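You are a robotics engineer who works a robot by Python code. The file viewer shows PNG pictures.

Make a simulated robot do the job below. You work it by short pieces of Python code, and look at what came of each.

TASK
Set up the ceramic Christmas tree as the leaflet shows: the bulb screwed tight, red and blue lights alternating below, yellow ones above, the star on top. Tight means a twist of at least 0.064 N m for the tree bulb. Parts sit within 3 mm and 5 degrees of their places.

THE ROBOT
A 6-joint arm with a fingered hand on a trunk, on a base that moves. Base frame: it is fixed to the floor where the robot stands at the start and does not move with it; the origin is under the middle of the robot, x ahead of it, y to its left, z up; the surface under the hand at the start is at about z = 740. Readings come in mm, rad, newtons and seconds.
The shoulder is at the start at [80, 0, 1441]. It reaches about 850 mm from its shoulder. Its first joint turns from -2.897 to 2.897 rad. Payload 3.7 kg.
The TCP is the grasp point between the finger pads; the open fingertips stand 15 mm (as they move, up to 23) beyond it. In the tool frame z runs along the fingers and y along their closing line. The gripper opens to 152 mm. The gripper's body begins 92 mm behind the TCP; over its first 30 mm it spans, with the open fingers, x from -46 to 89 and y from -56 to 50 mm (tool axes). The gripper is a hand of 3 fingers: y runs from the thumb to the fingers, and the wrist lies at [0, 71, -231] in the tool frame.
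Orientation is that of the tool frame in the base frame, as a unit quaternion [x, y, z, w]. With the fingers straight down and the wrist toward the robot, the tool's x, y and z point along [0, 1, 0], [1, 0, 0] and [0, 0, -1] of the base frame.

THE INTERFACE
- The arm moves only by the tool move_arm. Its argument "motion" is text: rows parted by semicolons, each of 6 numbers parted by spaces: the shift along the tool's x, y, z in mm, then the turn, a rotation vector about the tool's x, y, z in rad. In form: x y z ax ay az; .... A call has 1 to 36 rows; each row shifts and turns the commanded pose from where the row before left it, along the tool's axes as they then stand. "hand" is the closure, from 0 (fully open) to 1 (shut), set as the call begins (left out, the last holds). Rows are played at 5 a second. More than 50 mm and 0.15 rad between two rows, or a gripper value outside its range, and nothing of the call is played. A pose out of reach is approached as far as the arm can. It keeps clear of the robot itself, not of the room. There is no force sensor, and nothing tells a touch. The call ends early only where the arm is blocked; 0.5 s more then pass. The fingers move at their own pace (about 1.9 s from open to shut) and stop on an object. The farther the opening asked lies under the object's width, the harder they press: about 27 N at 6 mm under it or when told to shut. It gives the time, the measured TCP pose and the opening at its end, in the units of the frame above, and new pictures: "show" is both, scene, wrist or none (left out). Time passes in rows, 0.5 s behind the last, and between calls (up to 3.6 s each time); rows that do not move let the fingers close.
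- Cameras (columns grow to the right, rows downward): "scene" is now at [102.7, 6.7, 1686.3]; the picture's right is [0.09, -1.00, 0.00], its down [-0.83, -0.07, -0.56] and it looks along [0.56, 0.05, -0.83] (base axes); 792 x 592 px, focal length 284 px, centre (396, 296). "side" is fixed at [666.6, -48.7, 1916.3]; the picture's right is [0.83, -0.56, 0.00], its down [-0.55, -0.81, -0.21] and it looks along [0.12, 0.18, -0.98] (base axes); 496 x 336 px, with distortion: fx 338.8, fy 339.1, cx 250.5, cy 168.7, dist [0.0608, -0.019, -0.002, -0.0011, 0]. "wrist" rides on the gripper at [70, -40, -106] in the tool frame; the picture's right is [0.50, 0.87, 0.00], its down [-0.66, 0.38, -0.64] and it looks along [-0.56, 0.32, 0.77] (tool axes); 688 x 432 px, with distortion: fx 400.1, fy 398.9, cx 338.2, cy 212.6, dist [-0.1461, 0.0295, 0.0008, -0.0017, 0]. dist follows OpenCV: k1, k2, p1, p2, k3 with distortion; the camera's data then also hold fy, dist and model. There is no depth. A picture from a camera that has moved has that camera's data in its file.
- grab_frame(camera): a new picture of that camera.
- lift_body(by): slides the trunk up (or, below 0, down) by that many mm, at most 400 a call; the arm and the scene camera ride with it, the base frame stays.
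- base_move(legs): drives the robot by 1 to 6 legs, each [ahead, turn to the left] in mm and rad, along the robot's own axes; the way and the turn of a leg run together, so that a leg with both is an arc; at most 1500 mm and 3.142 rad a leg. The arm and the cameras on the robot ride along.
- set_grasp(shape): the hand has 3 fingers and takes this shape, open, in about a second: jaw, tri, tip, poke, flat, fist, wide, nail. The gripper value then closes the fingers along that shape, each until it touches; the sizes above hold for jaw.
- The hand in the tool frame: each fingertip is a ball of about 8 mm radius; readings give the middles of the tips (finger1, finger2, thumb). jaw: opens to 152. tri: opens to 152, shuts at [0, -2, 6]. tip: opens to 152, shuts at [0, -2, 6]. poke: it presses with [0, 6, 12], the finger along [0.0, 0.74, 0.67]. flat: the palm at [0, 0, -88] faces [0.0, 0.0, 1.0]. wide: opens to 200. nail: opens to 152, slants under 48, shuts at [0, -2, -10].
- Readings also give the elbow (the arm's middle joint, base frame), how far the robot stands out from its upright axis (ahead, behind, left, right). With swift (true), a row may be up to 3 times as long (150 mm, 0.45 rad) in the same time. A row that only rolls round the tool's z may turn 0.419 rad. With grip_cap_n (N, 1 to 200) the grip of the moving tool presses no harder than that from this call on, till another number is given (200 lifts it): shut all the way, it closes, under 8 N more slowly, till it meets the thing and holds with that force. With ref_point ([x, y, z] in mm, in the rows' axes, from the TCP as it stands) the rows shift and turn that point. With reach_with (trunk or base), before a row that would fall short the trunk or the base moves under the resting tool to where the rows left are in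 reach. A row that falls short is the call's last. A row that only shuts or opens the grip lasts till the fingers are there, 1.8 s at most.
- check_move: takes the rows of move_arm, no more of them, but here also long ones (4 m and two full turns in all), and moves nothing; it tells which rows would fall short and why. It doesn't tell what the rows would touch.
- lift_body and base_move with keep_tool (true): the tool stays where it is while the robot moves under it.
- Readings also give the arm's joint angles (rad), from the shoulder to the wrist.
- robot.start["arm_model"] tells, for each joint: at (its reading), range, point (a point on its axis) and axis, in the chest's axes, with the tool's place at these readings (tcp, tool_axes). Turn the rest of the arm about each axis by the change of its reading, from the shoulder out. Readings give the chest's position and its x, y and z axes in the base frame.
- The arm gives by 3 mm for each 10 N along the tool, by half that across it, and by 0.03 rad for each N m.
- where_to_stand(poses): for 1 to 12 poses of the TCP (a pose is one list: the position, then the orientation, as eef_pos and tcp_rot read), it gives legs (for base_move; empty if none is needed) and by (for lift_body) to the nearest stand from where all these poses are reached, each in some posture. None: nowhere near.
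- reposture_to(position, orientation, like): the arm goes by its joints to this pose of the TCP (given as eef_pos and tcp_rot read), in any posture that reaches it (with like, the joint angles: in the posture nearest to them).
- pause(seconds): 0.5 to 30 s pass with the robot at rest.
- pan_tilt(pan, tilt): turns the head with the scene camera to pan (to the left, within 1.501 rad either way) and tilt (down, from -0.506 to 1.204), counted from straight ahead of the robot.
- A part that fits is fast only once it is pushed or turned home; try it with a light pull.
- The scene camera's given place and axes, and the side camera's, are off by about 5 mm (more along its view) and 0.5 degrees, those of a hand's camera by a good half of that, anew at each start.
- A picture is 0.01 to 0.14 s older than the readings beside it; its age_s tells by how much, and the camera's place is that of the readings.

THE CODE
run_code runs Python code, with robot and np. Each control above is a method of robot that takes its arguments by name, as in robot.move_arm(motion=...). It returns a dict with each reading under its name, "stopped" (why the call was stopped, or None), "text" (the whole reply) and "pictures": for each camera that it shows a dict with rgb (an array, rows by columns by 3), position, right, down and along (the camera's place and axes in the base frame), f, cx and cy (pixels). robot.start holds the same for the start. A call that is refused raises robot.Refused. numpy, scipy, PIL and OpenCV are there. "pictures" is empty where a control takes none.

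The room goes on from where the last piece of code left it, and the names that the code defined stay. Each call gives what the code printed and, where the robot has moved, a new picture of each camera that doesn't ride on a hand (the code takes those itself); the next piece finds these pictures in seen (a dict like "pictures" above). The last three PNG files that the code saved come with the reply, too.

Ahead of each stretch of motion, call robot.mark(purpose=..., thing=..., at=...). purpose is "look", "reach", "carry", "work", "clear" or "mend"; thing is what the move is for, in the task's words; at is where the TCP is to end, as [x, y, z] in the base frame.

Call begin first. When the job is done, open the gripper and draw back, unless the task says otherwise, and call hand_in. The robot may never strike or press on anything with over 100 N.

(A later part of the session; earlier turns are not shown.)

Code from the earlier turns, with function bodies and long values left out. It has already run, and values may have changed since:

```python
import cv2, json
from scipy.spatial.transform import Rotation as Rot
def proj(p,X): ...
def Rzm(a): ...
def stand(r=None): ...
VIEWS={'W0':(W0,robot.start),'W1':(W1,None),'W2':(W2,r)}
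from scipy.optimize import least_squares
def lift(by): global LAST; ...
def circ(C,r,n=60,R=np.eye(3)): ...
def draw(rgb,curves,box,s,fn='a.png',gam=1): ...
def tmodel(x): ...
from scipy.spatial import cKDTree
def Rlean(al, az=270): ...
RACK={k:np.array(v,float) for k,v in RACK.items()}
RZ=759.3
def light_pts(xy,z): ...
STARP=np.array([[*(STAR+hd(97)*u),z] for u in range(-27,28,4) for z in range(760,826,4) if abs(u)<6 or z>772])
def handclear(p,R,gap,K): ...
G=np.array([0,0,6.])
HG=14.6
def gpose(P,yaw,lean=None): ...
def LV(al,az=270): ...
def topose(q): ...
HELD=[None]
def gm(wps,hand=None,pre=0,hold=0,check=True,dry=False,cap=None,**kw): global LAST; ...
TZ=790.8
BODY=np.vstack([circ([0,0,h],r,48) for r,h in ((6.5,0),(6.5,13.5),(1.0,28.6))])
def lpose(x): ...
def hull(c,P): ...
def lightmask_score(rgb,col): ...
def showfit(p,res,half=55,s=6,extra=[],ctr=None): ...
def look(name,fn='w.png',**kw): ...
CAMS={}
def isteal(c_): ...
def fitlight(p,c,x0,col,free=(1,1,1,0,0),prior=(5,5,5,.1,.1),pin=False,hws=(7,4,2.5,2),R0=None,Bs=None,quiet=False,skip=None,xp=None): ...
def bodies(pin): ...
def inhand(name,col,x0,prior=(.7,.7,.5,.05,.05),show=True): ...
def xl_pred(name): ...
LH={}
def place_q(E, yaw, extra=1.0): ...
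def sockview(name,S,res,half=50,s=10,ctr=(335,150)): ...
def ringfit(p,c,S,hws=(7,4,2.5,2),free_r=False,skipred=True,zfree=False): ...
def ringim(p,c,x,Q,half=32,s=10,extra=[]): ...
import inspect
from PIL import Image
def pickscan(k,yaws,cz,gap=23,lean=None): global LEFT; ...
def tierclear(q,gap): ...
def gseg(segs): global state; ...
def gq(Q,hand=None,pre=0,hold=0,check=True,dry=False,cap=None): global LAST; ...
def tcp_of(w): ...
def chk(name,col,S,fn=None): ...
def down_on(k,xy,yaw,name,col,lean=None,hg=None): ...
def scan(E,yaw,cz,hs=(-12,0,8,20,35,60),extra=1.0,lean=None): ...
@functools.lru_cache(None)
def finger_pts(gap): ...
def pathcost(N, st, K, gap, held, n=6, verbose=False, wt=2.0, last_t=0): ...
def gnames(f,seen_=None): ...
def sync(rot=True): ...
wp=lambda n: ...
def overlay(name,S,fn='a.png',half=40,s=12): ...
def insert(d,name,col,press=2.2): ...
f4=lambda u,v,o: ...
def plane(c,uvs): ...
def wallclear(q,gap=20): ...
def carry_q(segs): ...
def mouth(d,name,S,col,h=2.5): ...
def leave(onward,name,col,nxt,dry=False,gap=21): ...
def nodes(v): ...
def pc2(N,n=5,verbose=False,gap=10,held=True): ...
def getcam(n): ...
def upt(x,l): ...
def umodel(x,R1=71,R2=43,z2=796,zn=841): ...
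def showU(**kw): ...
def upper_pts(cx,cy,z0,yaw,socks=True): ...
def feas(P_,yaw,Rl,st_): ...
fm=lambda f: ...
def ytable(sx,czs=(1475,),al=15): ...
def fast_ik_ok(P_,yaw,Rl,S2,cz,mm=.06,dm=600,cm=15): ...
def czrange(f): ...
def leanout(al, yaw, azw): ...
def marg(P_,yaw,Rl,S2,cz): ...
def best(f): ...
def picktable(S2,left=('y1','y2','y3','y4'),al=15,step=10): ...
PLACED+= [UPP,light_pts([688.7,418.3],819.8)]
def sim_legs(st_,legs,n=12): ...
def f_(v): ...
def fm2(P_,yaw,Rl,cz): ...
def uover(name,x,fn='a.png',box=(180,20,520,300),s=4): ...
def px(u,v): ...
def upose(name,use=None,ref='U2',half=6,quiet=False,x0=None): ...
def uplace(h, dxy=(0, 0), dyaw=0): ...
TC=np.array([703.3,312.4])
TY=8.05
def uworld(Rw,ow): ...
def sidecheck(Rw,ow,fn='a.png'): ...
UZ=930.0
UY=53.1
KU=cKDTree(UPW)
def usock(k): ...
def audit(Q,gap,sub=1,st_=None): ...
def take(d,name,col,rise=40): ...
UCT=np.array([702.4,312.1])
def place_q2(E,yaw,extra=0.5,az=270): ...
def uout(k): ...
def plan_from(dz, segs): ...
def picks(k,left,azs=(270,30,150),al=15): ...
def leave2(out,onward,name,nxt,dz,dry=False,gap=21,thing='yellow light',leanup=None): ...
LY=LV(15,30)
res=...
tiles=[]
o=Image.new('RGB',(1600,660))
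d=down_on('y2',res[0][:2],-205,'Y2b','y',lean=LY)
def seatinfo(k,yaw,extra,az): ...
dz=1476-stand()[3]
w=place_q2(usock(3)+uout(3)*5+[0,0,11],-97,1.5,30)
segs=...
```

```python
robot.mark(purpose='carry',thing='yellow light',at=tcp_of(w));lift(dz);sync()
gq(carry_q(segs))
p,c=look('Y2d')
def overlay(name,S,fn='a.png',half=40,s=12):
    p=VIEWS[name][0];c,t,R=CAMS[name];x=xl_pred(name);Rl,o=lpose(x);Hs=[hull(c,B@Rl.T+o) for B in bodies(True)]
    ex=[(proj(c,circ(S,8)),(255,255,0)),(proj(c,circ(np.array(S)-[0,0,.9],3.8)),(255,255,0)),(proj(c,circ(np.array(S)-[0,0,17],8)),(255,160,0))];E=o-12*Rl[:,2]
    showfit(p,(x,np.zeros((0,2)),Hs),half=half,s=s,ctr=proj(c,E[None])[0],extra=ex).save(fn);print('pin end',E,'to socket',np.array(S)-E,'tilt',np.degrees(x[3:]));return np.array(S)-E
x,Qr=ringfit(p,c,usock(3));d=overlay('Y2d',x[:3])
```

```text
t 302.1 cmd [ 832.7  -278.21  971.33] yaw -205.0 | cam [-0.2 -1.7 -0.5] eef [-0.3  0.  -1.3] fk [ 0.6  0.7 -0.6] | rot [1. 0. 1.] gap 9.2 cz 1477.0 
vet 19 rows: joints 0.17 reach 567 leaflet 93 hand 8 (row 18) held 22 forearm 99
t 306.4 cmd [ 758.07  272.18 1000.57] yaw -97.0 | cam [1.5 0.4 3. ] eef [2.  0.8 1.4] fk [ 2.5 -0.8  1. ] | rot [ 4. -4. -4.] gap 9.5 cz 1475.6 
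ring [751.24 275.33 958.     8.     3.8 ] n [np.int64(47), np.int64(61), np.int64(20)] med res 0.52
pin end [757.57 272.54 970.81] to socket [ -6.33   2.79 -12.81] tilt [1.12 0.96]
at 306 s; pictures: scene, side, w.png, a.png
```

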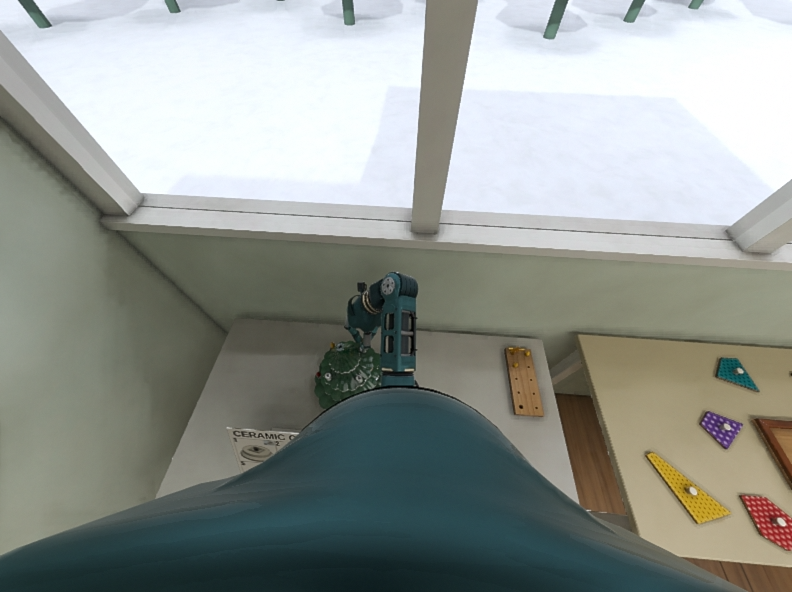

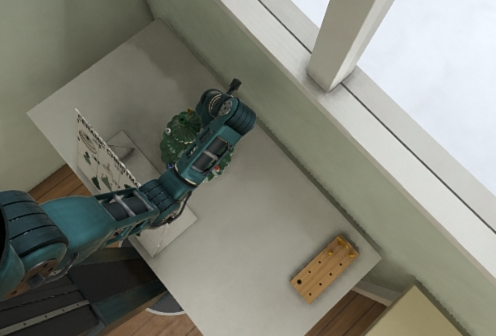

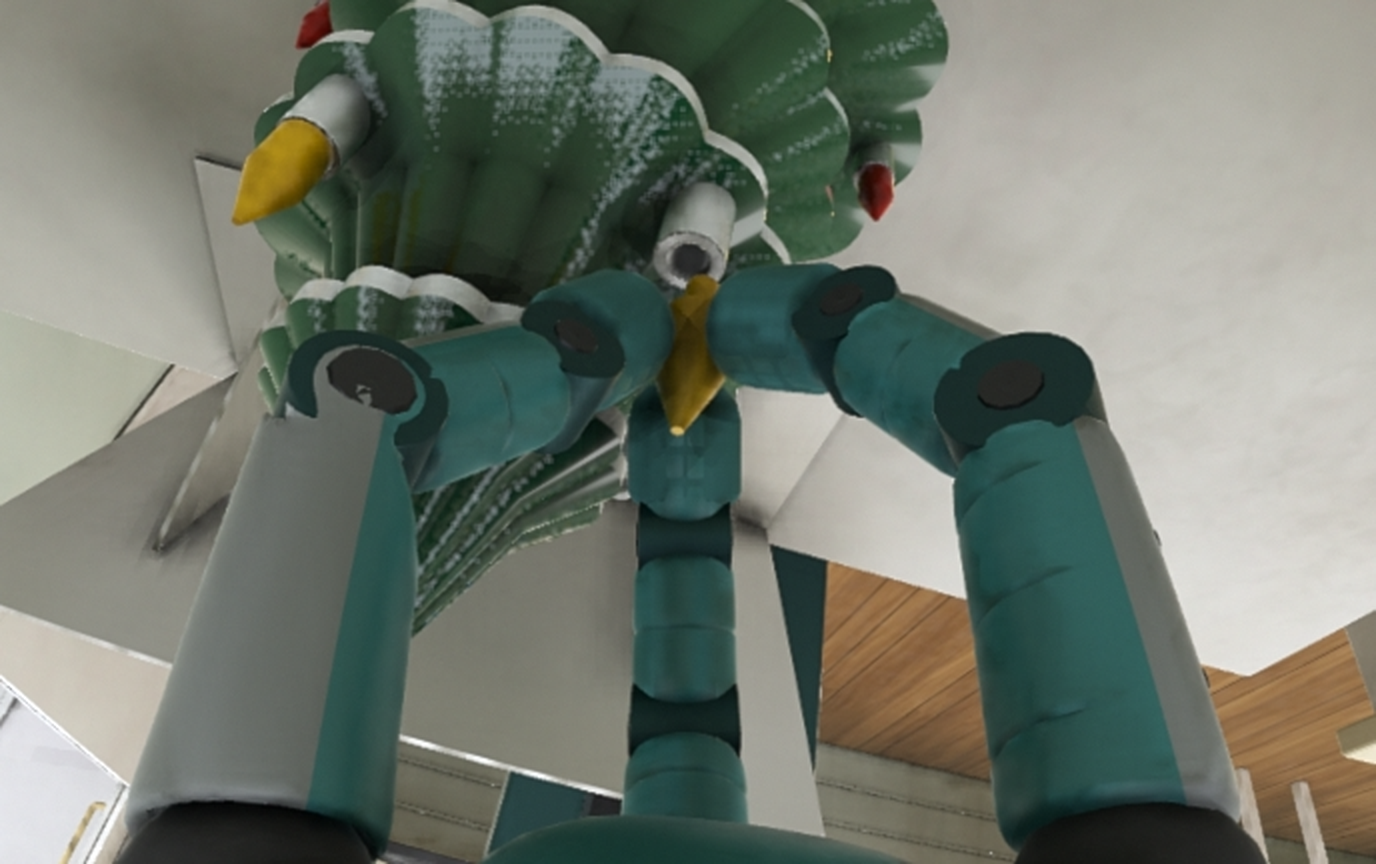

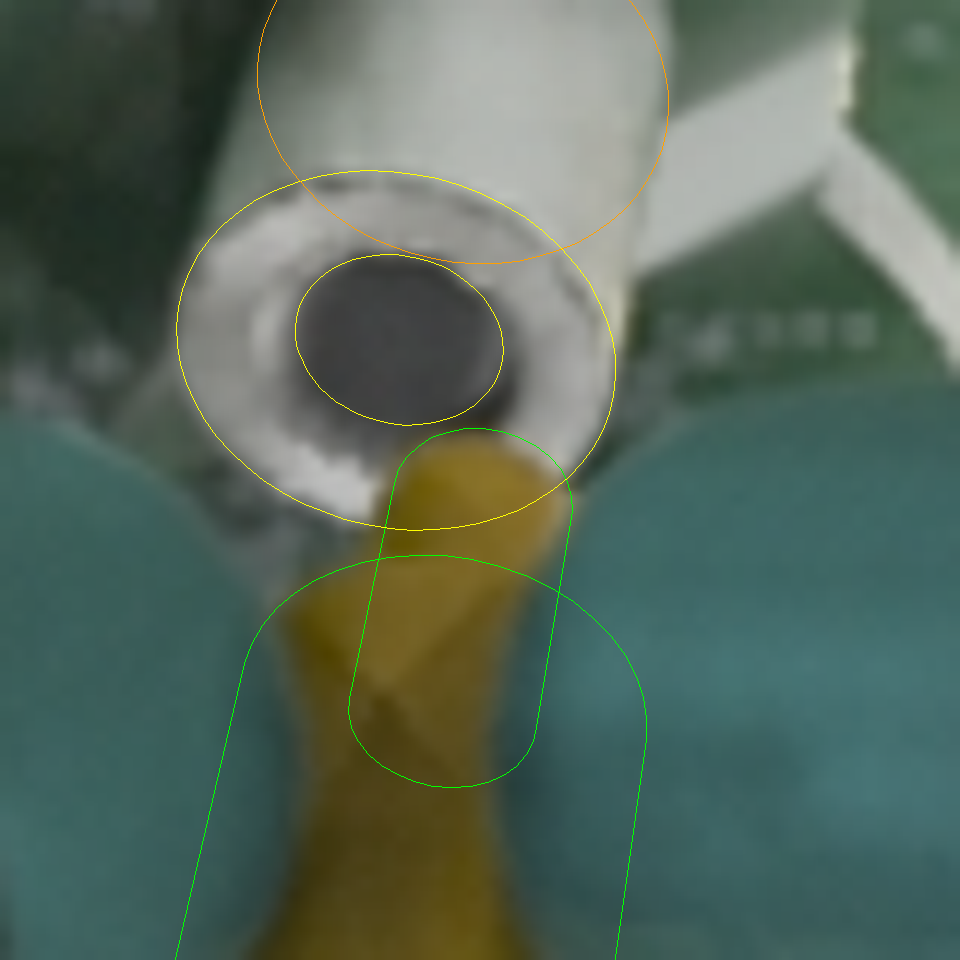

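```python
r=inhand('Y2d','y',xl_pred('Y2d'),prior=(.4,.4,.3,.04,.04));d=overlay('Y2d',x[:3])
d,Sx=mouth(d,'Y2e',x[:3],'y')
if np.hypot(*d[:2])<1.3: insert(d*[.7,.7,1],'Y2f','y',press=1.3)
```

```text
light [757.45 272.49 982.83] tilt [1.85 1.57] n 59 mean res 0.17 med 0.25
in tool: base [ 1.54  1.45 19.63] axis [-0.18 -0.04 -0.98] pin end [ 3.7   1.89 31.42] lean 10.6
pin end [757.12 272.87 970.84] to socket [ -5.88   2.46 -12.84] tilt [1.85 1.57]
vet 4 rows: joints 0.22 reach 457 leaflet 89 hand 3 (row 3) held 13 forearm 99
t 307.8 cmd [754.21 274.76 992.05] yaw -97.0 | cam [ 0.2  0.9 -0.4] eef [-0.4  0.8 -1.4] fk [ 0.2  1.2 -0.9] | rot [ 4. -5. -4.] gap 9.0 cz 1476.2 
ring [750.77 274.98 958.     8.     3.8 ] n [np.int64(15), np.int64(25), np.int64(12)] med res 0.19
pin end [751.3  276.3  959.61] to socket [-0.53 -1.32 -1.61] tilt [1.84 1.51]
at 308 s; pictures: scene, side, a.png, w.png, b.png
```

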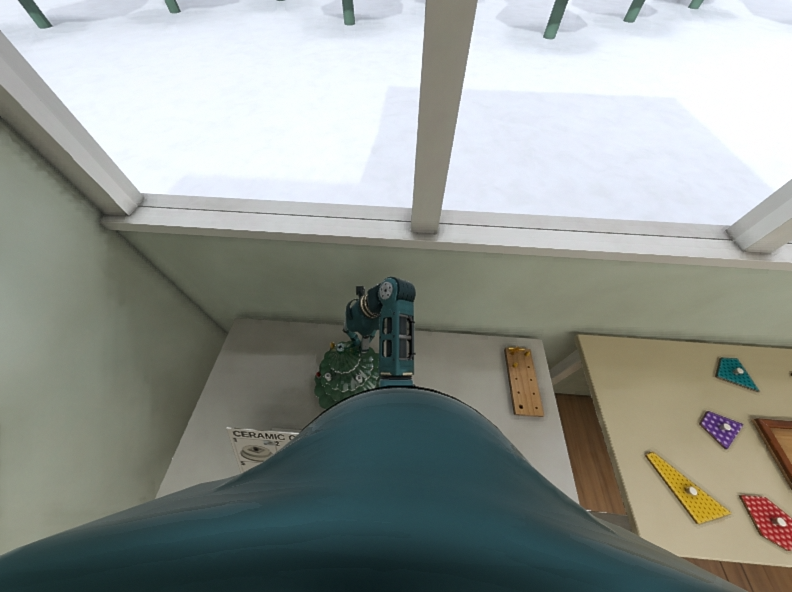

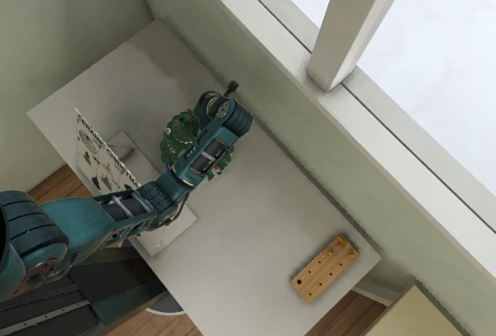

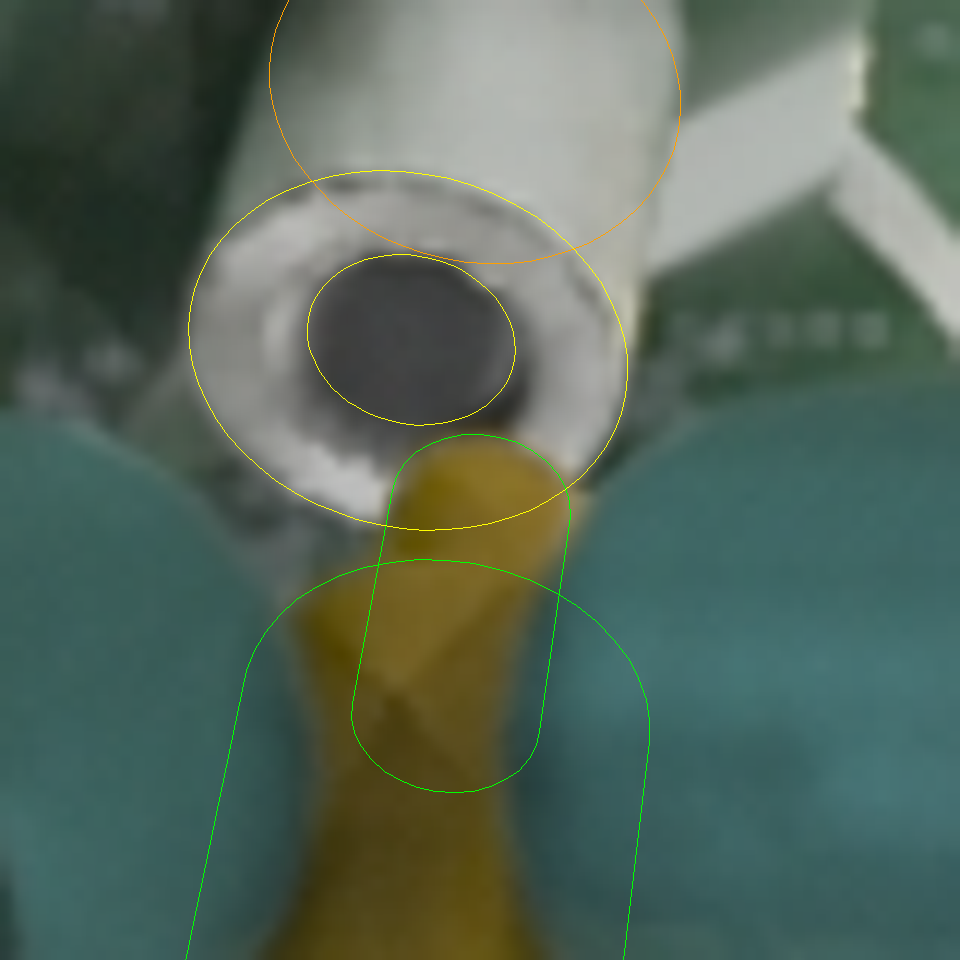

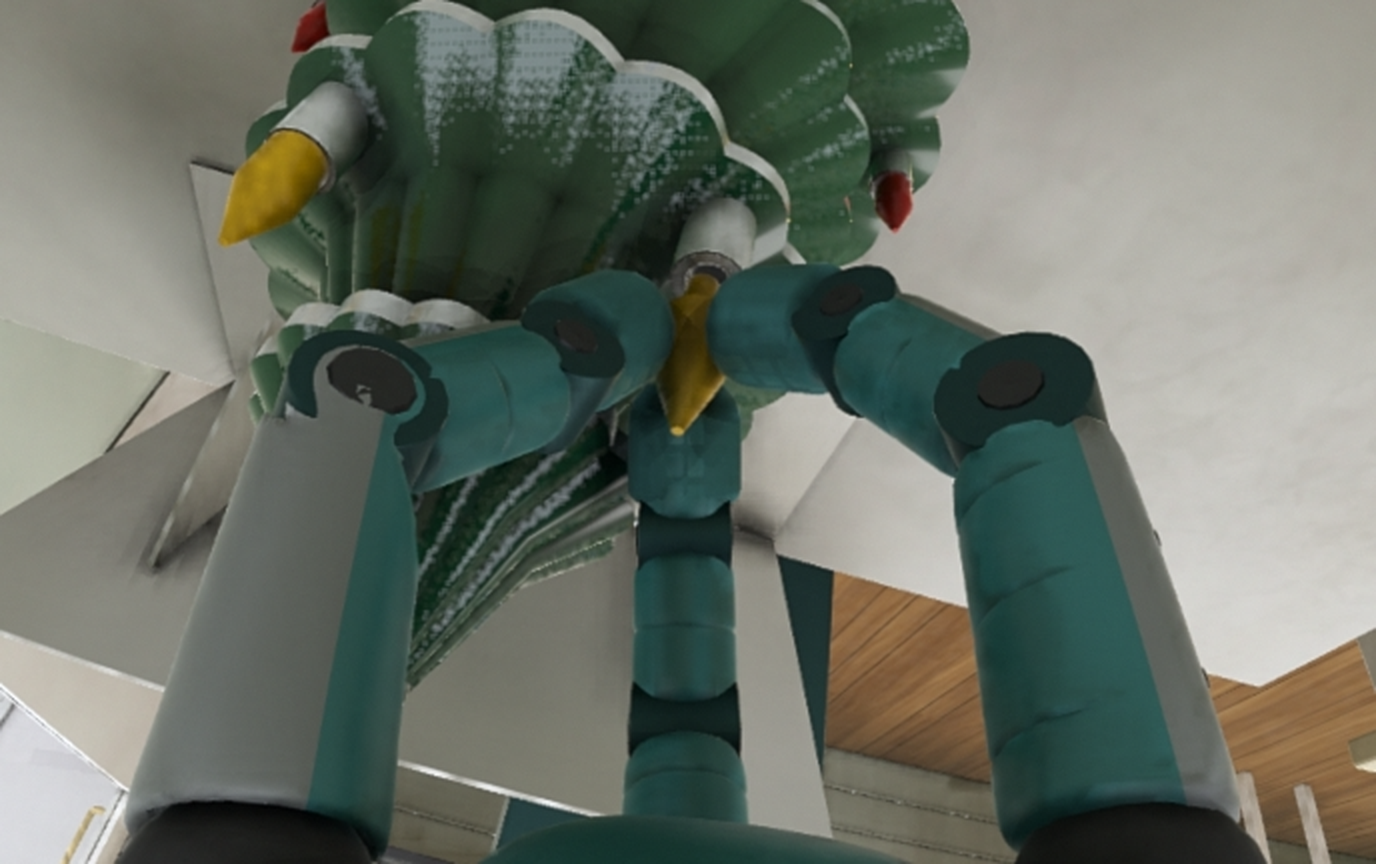

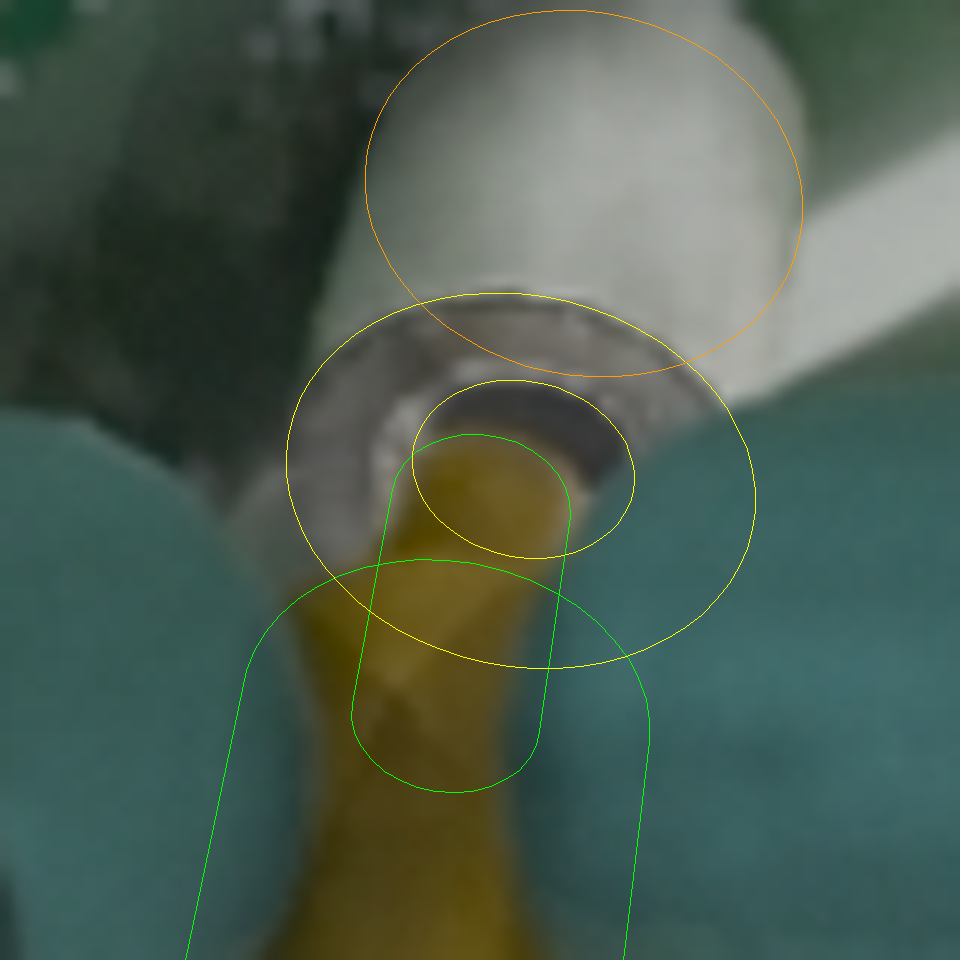

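```python
insert(np.array([-0.6,-0.9,-1.7]),'Y2f','y',press=1.3)
```

```text
vet 5 rows: joints 0.25 reach 467 leaflet 89 hand 2 (row 2) held 1 forearm 99
t 309.2 cmd [753.63 274.84 976.17] yaw -97.0 | cam [ 0.2 -0.7  2.2] eef [-0.4 -0.9  1. ] fk [-0.8 -0.5  0. ] | rot [ 4. -3. -4.] gap 9.3 cz 1476.2 
moved -13.9 of -13.7
at 309 s; pictures: scene, side, w.png, a.png
```

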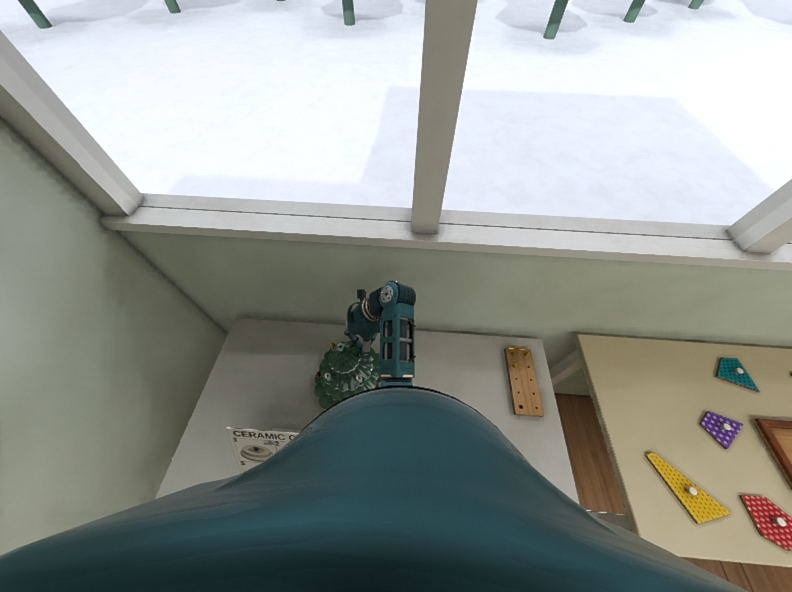

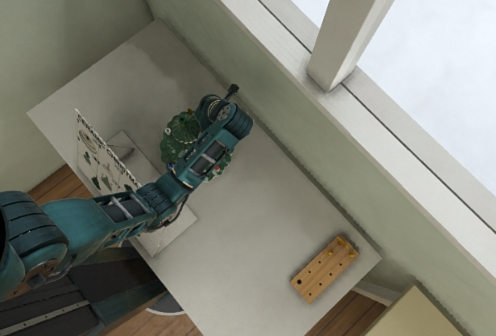

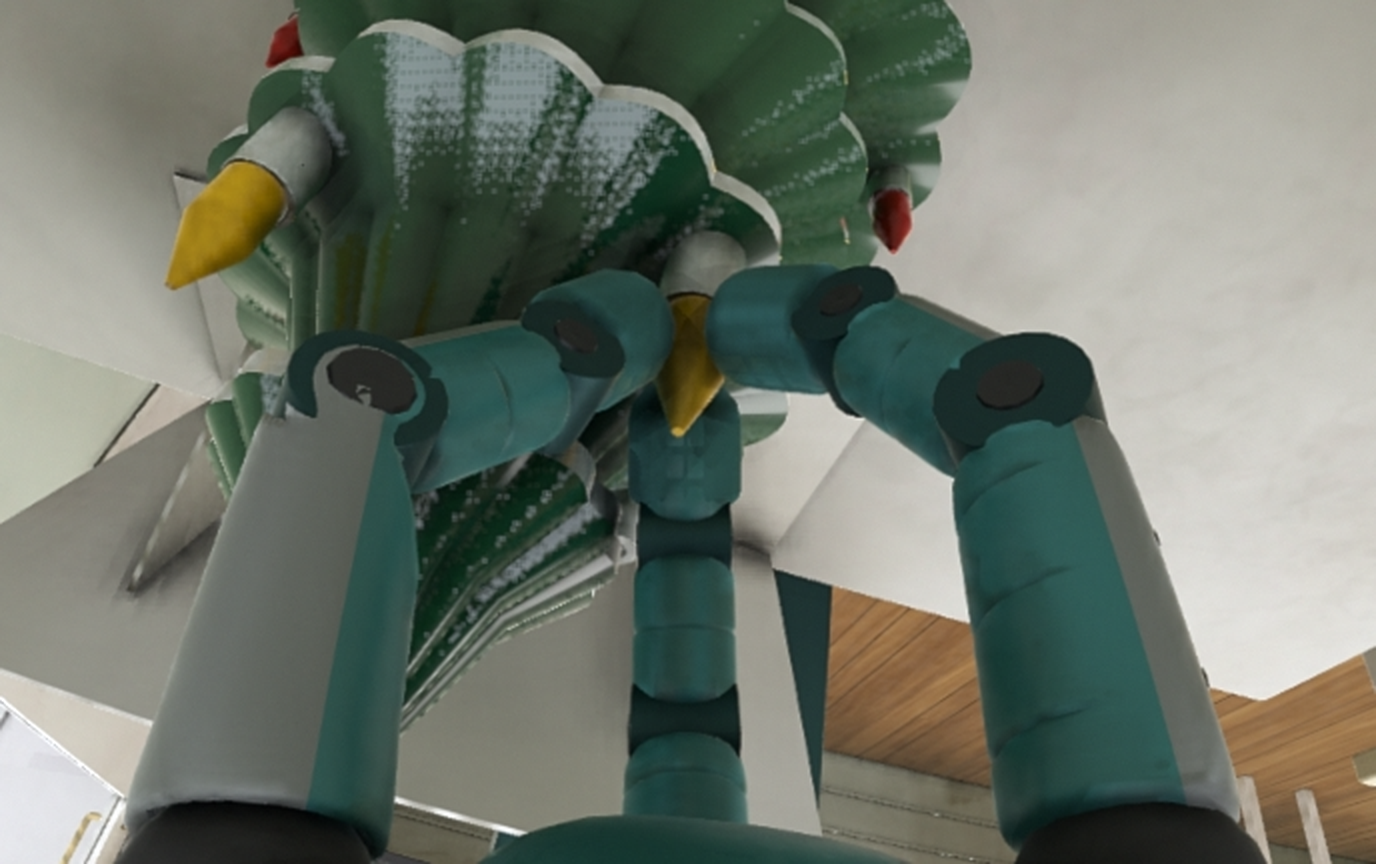

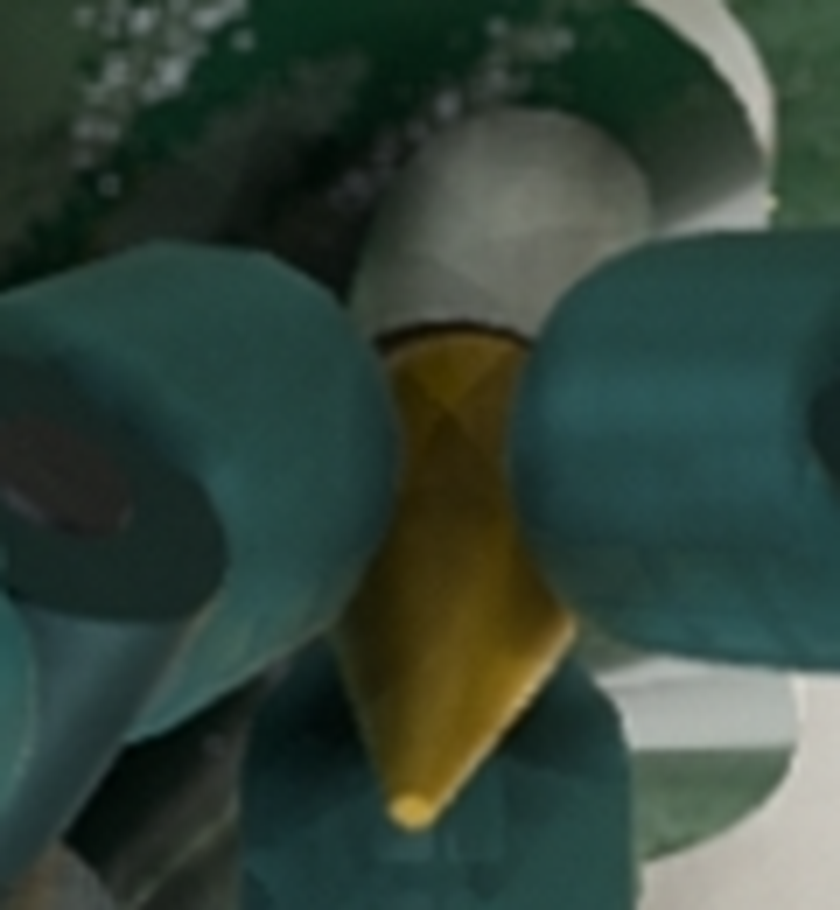

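```python
HELD[0]=None;PLACED.append(light_pts([751.0,275.0],958))
LY=LV(21,226);K_=cKDTree(np.vstack([light_pts(RACK['y4'],RZ),STARP]))
for y_ in (-124,-118,-112): print(y_,round(min(handclear(*gpose([*RACK['y3'],RZ+HG+h],y_,Rlean(21,226)),25,K_) for h in (0,15,30,45)),1),[fm2([*RACK['y3'],RZ+HG+h],y_,Rlean(21,226),1325) for h in (0,45)])
dz=stand()[3]-1325
onw=[([([790,235,1012],-101,LV(13,15)),([825,-20,1000],-112,LV(14,230)),([*RACK['y3'],RZ+HG+45+dz],-117,LY)],dict(blend=50,step=45,ease=0))]
if leave2(uout(3),onw,'Y2g','yellow light',dz):
    p,c=look('Y3a');res=fitlight(p,c,[*RACK['y3'],RZ,0,0],'y',free=(1,1,0,0,0));showfit(p,res).save('a.png')
```

```text
-124 12.6 ['m0.71 d588 c120 j7 1.3', 'm0.55 d566 c110 j7 1.4']
-118 17.0 ['m0.69 d589 c124 j7 1.2', 'm0.51 d567 c113 j7 1.3']
-112 14.8 ['m0.65 d591 c128 j7 1.1', 'm0.46 d569 c117 j7 1.2']
vet 15 rows: joints 0.11 reach 569 leaflet 90 hand 2 (row 0) held 99 forearm 99
wall 47.08830956004343
vet 2 rows: joints 0.21 reach 461 leaflet 90 hand 2 (row 0) held 99 forearm 99
t 311.1 cmd [ 756.48  271.72 1005.24] yaw -97.0 | cam [ 1.5 -0.9 -0.7] eef [ 0.3 -1.4 -2.1] fk [ 0.8 -0.7 -0.9] | rot [ 4. -6. -5.] gap 19.8 cz 1476.1 
vet 13 rows: joints 0.11 reach 568 leaflet 97 hand 33 (row 0) held 99 forearm 99
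t 314.2 cmd [ 871.17 -222.14  975.7 ] yaw -117.0 | cam [-0.5  0.4  0.7] eef [ 0.3  1.4 -2.2] fk [-1.3  0.1 -1.5] | rot [ 4. -3. -6.] gap 24.6 cz 1476.1 
t 316.6 cmd [ 871.17 -222.14  824.5 ] yaw -117.0 | cam [-0.3 -0.2  1. ] eef [ 0.1 -0.5 -0.2] fk [-0.9  1.5  0.1] | rot [ 3. -4. -6.] gap 24.6 cz 1326.9 
light [ 872.79 -225.88  759.3 ] tilt [0. 0.] n 64 mean res 0.14 med 0.20
at 317 s; pictures: scene, side, b.png, w.png, a.png
```

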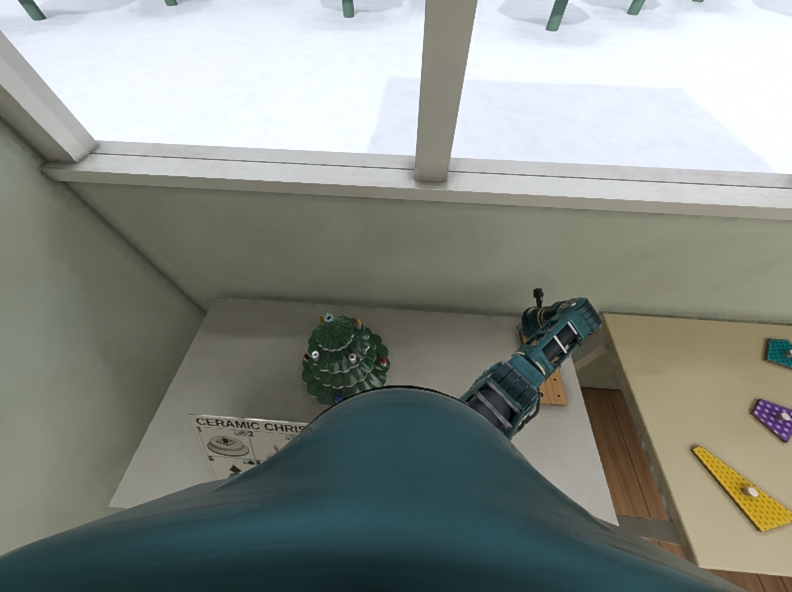

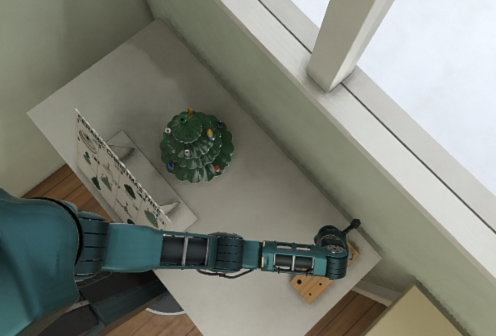

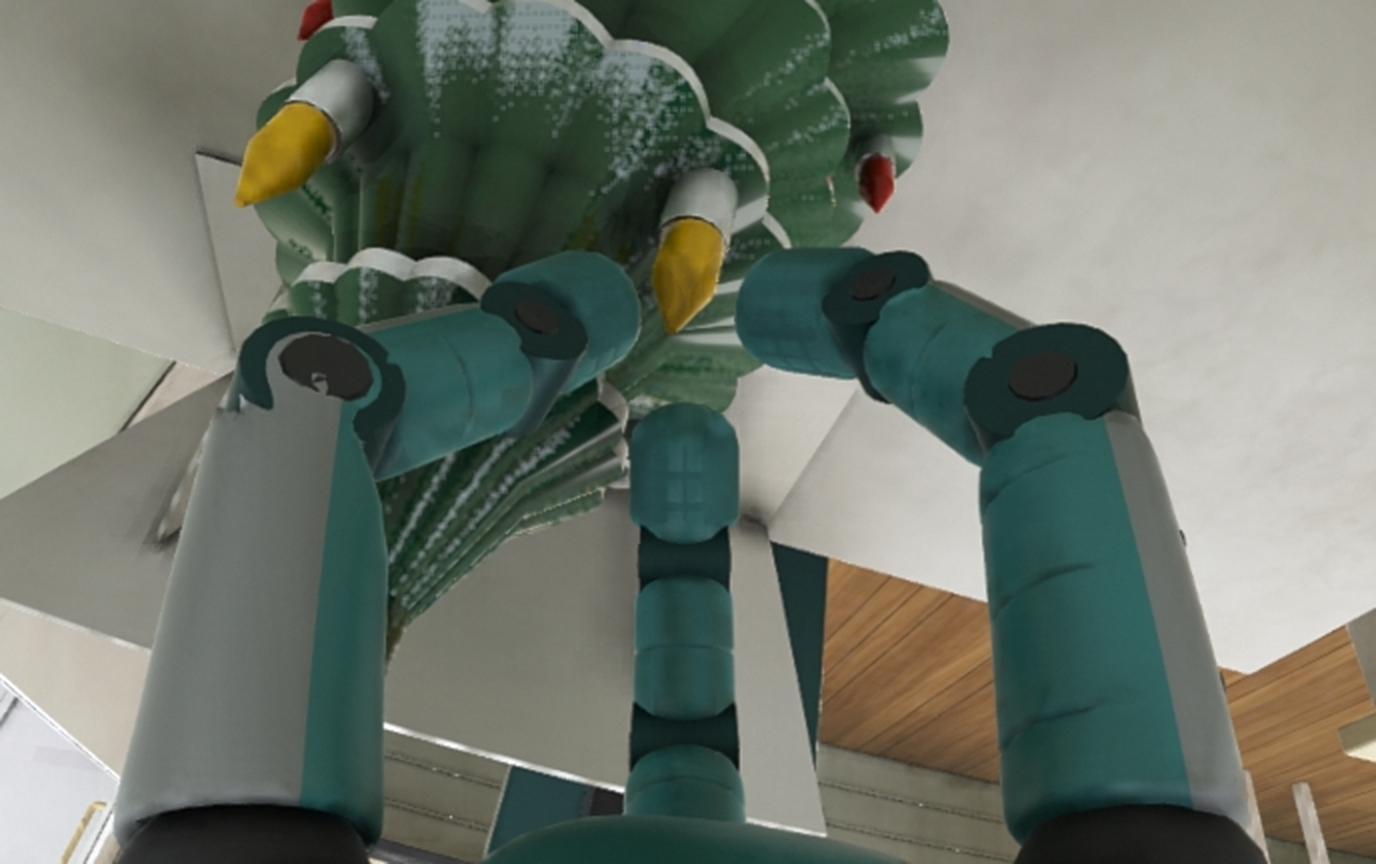

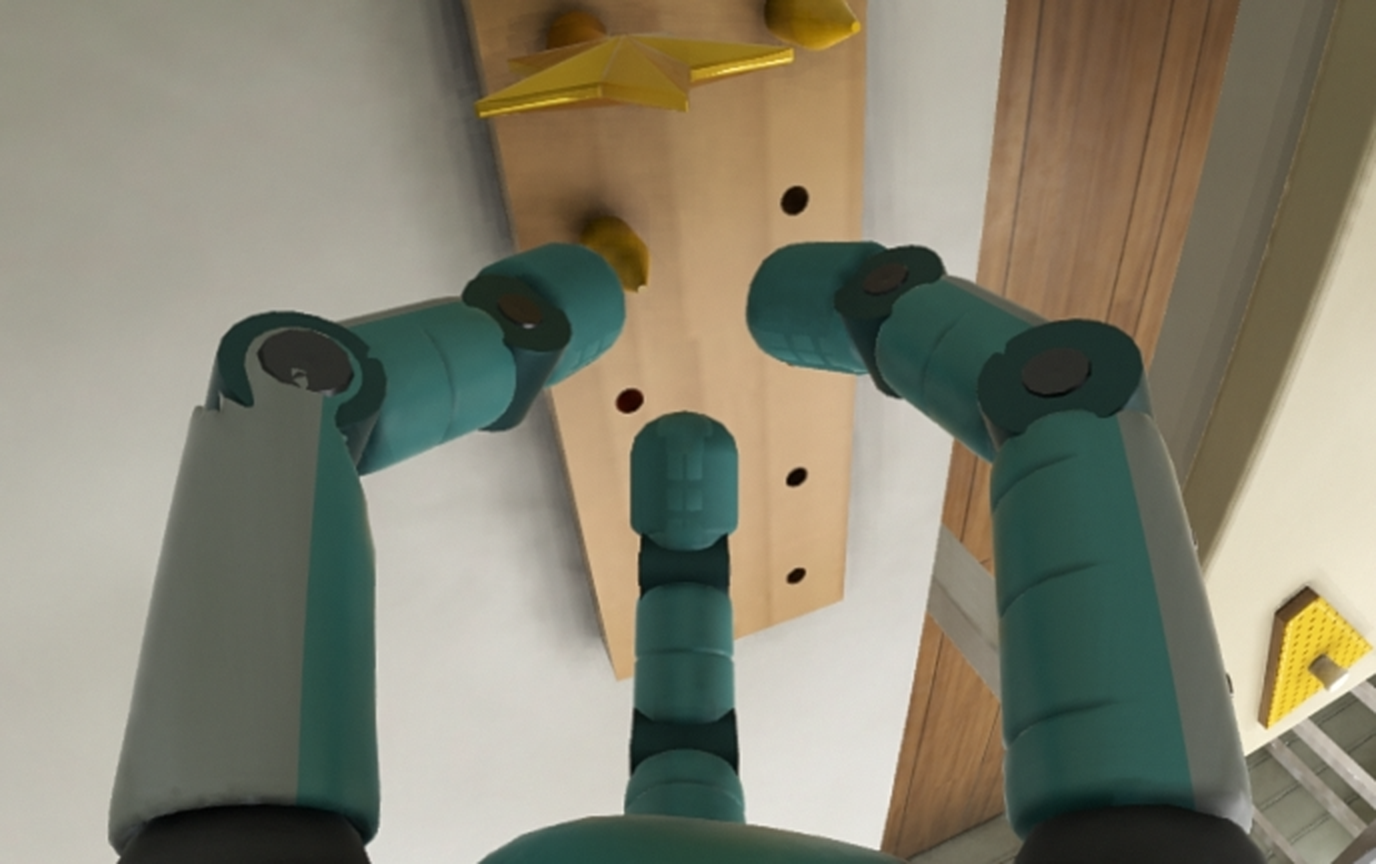

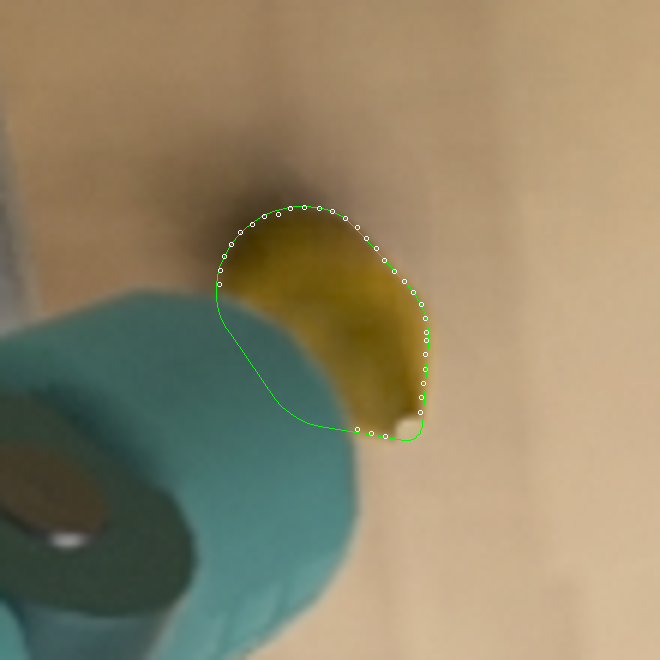

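```python
d=down_on('y3',res[0][:2],-117,'Y3b','y',lean=LY)
Image.open('a.png').copy().save('b.png')
assert np.linalg.norm(d)<4.5
r=take(d,'Y3c','y',rise=27)
```

```text
vet 5 rows: joints 0.53 reach 594 leaflet 116 hand 16 (row 4) held 99 forearm 99
t 318.0 cmd [ 872.16 -223.83  779.5 ] yaw -117.0 | cam [1.3 0.9 0.6] eef [ 0.  -0.4  1.1] fk [-0.2  1.4  1.7] | rot [-3. -3.  2.] gap 22.4 cz 1326.9 
light [ 873.09 -224.55  759.3 ] tilt [0. 0.] n 100 mean res -0.26 med 0.41
G now [ 873.18 -225.26  775.05] off [-0.09  0.71 -1.15]
vet 1 rows: joints 0.63 reach 594 leaflet 131 hand 16 (row 0) held 99 forearm 99
t 319.3 cmd [ 872.45 -222.48  779.49] yaw -117.0 | cam [0.7 0.3 0. ] eef [ 1.3  0.2 -1.5] fk [ 0.2  0.1 -0.3] | rot [-4. -1.  2.] gap 11.8 cz 1326.8 
vet 3 rows: joints 0.59 reach 590 leaflet 121 hand 17 (row 1) held 99 forearm 99
t 320.3 cmd [ 873.17 -222.3   805.91] yaw -117.0 | cam [-2.3  0.6 -0.2] eef [-3.5  1.5  0.2] fk [-3.   0.2 -0.1] | rot [-4. -0.  1.] gap 11.1 cz 1326.8 
[[10.6, 6.2, 6.4], [-11.7, 6.8, 4.7], [0.1, -11.8, 4.8]]
light [ 869.46 -224.74  786.18] tilt [-3.43  2.04] n 45 mean res -0.02 med 0.41
in tool: base [-4.3  -2.05 19.38] axis [ 0.26  0.19 -0.95] pin end [-7.38 -4.36 30.75] lean 18.7
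at 320 s; pictures: scene, side, b.png, w.png, a.png
```

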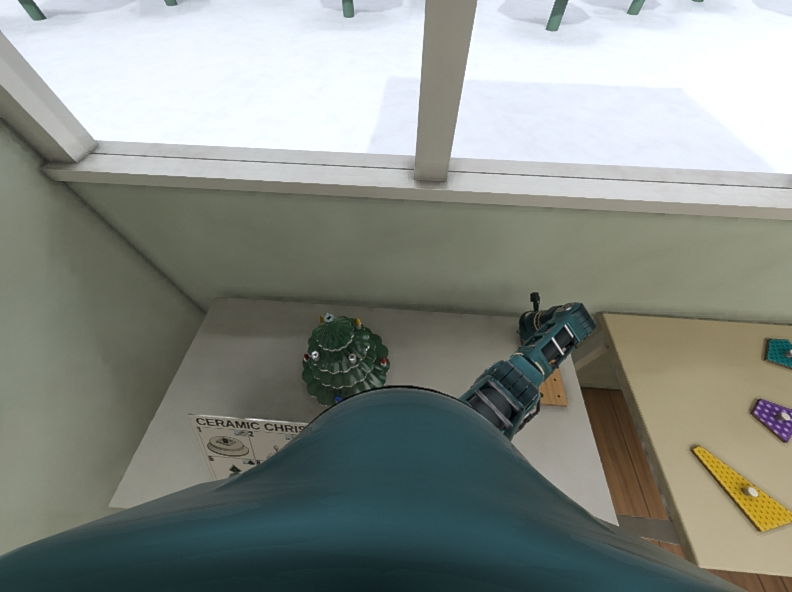

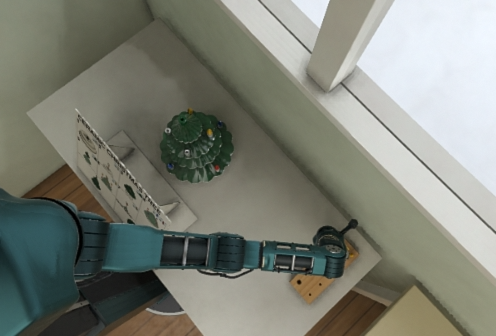

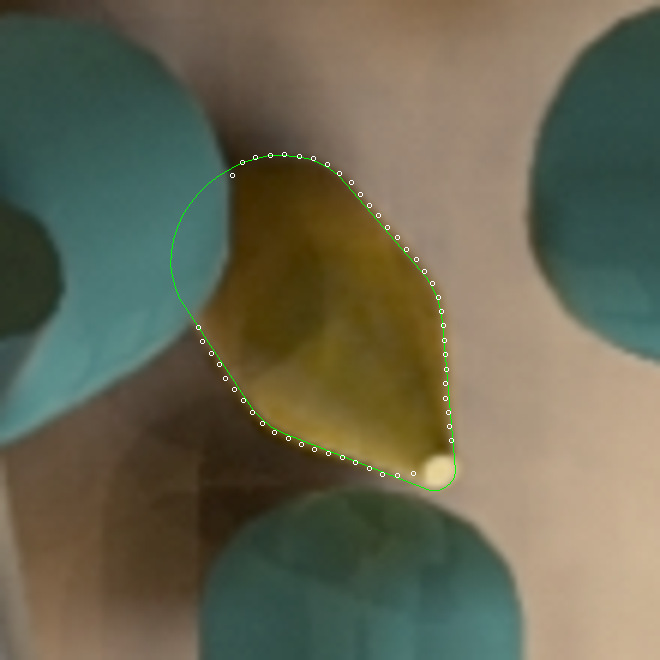

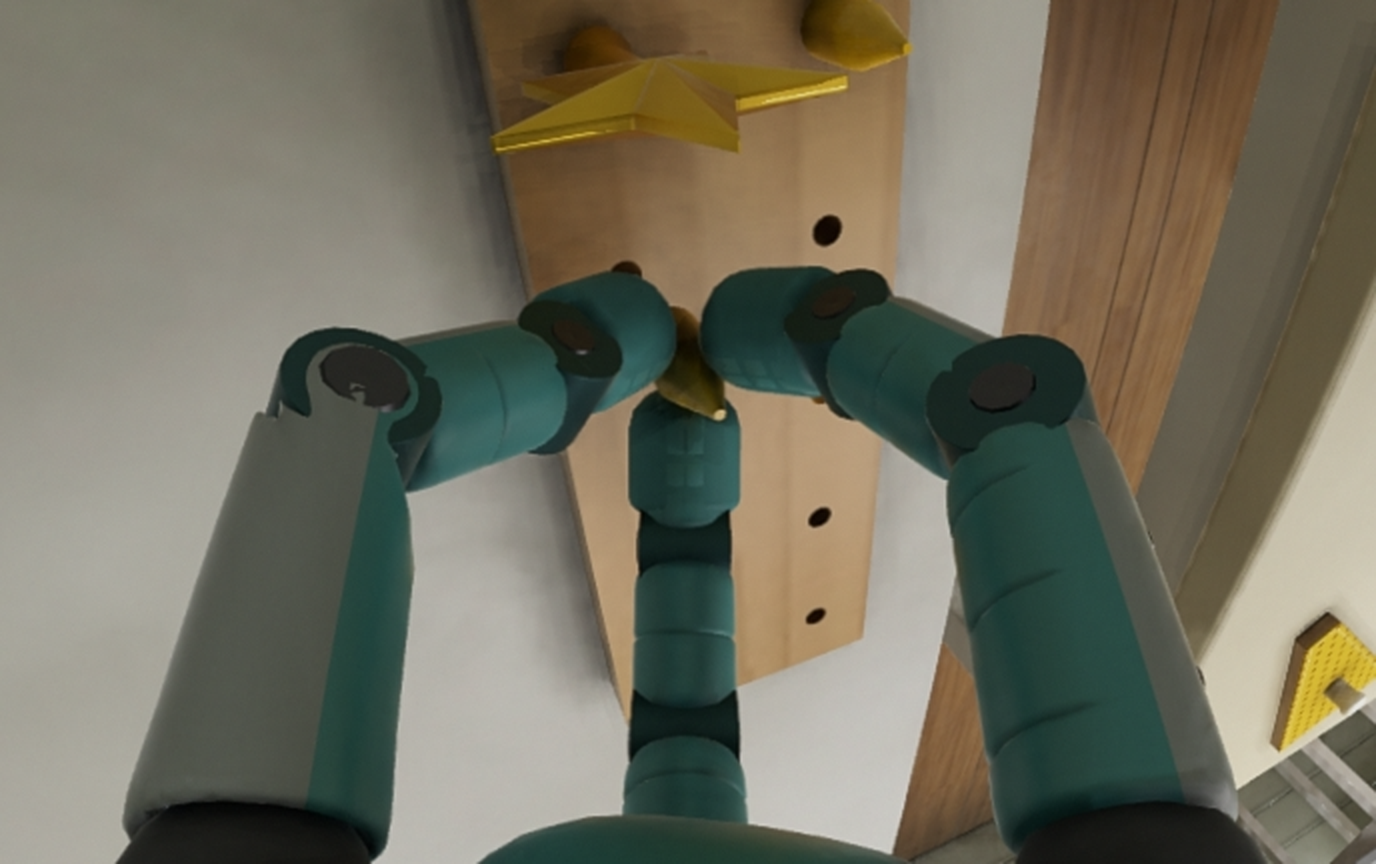

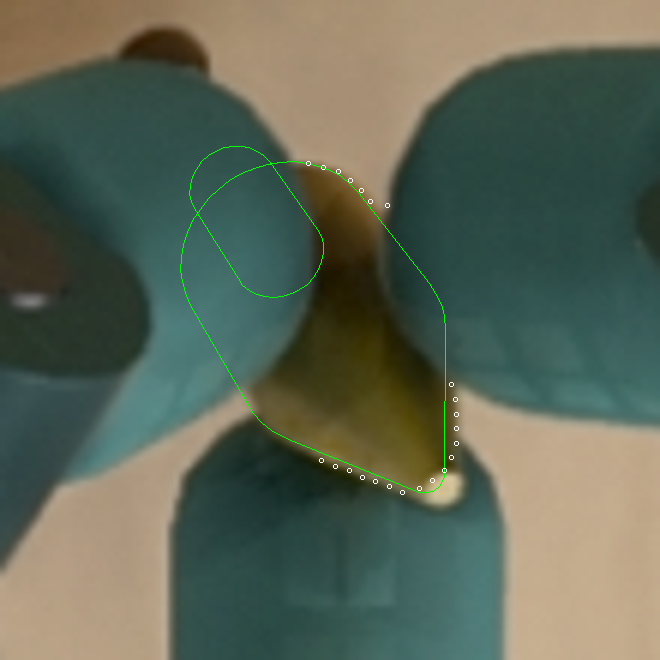

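```python
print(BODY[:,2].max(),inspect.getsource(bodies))
def tipspot(name,uv,rad=4):
    im=VIEWS[name][0]['rgb'].astype(float).sum(2);u0,v0=np.round(uv).astype(int);sub=im[v0-rad:v0+rad+1,u0-rad:u0+rad+1];w_=np.clip(sub-(sub.max()*.8),0,None);yy,xx=np.mgrid[-rad:rad+1,-rad:rad+1]
    return np.array([u0+(w_*xx).sum()/w_.sum(),v0+(w_*yy).sum()/w_.sum()])
cb=CAMS['Y3b'][0];tb=tipspot('Y3b',proj(cb,np.array([[873.1,-224.6,RZ+28.4]]))[0]);print('ref tip',tb,proj(cb,np.array([[873.09,-224.55,RZ+28.4]]))[0])
def circum(F_):
    F_=np.array(F_);A_=2*(F_[1:,:2]-F_[0,:2]);b_=(F_[1:,:2]**2).sum(1)-(F_[0,:2]**2).sum();return np.r_[np.linalg.solve(A_,b_),F_[:,2].mean()]
def inhand2(name,col,tipuv,fn='a.png',cc=None):
    c_,t_,R_=CAMS[name];p_=VIEWS[name][0];x0=xl_pred(name);tipuv=tipspot(name,tipuv) if tipuv is not None else None
    r_=fitlight(p_,c_,x0,col,free=(1,1,1,1,1),prior=(.7,.7,.5,.06,.06),pin=True,quiet=True,skip=(lambda a:np.linalg.norm(a-tipuv)<6) if tipuv is not None else None,hws=(5,3,2.5))
    Qe=r_[1];cc=circum(VIEWS[name][1]['fingertips'])*[.6,.6,0]+[0,0,5.6] if cc is None else cc;Bs=bodies(True)
    def f(x):
        Rl,o=lpose(x);Hs=[hull(c_,B@Rl.T+o).astype(np.float32) for B in Bs]
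        e=[max(cv2.pointPolygonTest(H,(float(a),float(b)),True) for H in Hs) for a,b in Qe]
        O_=R_.T@(o-t_);A_=R_.T@Rl[:,2];s_=(cc[2]-O_[2])/A_[2];P_=O_+s_*A_
        return np.r_[np.array(e)/.8,(proj(c_,(o+28.4*Rl[:,2])[None])[0]-tipuv)/.2 if tipuv is not None else [],(P_[:2]-cc[:2])/.3,(s_-14.4)/.8]
    s_=least_squares(f,r_[0],loss='soft_l1',x_scale=[1,1,1,.03,.03],diff_step=None,jac='3-point') if False else least_squares(lambda v:f(r_[0]+v*[1,1,1,.03,.03]-np.array([1,1,1,.03,.03])),np.ones(5),loss='soft_l1',diff_step=2e-2)
    x=r_[0]+(s_.x-1)*[1,1,1,.03,.03];Rl,o=lpose(x);LH['O']=R_.T@(o-t_);LH['A']=R_.T@Rl[:,2];HELD[0]=np.array([LH['O']-12*LH['A']])
    print('base',LH['O'],'axis',LH['A'],'pin end',HELD[0][0],'lean %.1f az %.0f'%(np.degrees(np.arccos(-LH['A'][2])),np.degrees(np.arctan2(-LH['A'][1],-LH['A'][0]))%360),'res',s_.fun[-5:].round(1))
    showfit(p_,(x,Qe,[hull(c_,B@Rl.T+o) for B in Bs]),half=42,s=10).save(fn)
R_=CAMS['Y3c'][2];LH['A']=R_.T@[0,0,1.];LH['O']=G-14.4*LH['A'];print(LH)
inhand2('Y3c','y',px(719,414))
```

```text
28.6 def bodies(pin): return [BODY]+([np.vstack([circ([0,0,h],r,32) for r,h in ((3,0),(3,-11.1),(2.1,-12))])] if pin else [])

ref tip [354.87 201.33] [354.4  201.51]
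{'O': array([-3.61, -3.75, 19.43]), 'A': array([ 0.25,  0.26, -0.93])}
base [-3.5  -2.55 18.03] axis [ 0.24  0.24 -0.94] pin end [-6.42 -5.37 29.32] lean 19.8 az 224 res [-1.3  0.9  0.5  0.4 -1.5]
at 320 s; pictures: a.png
```

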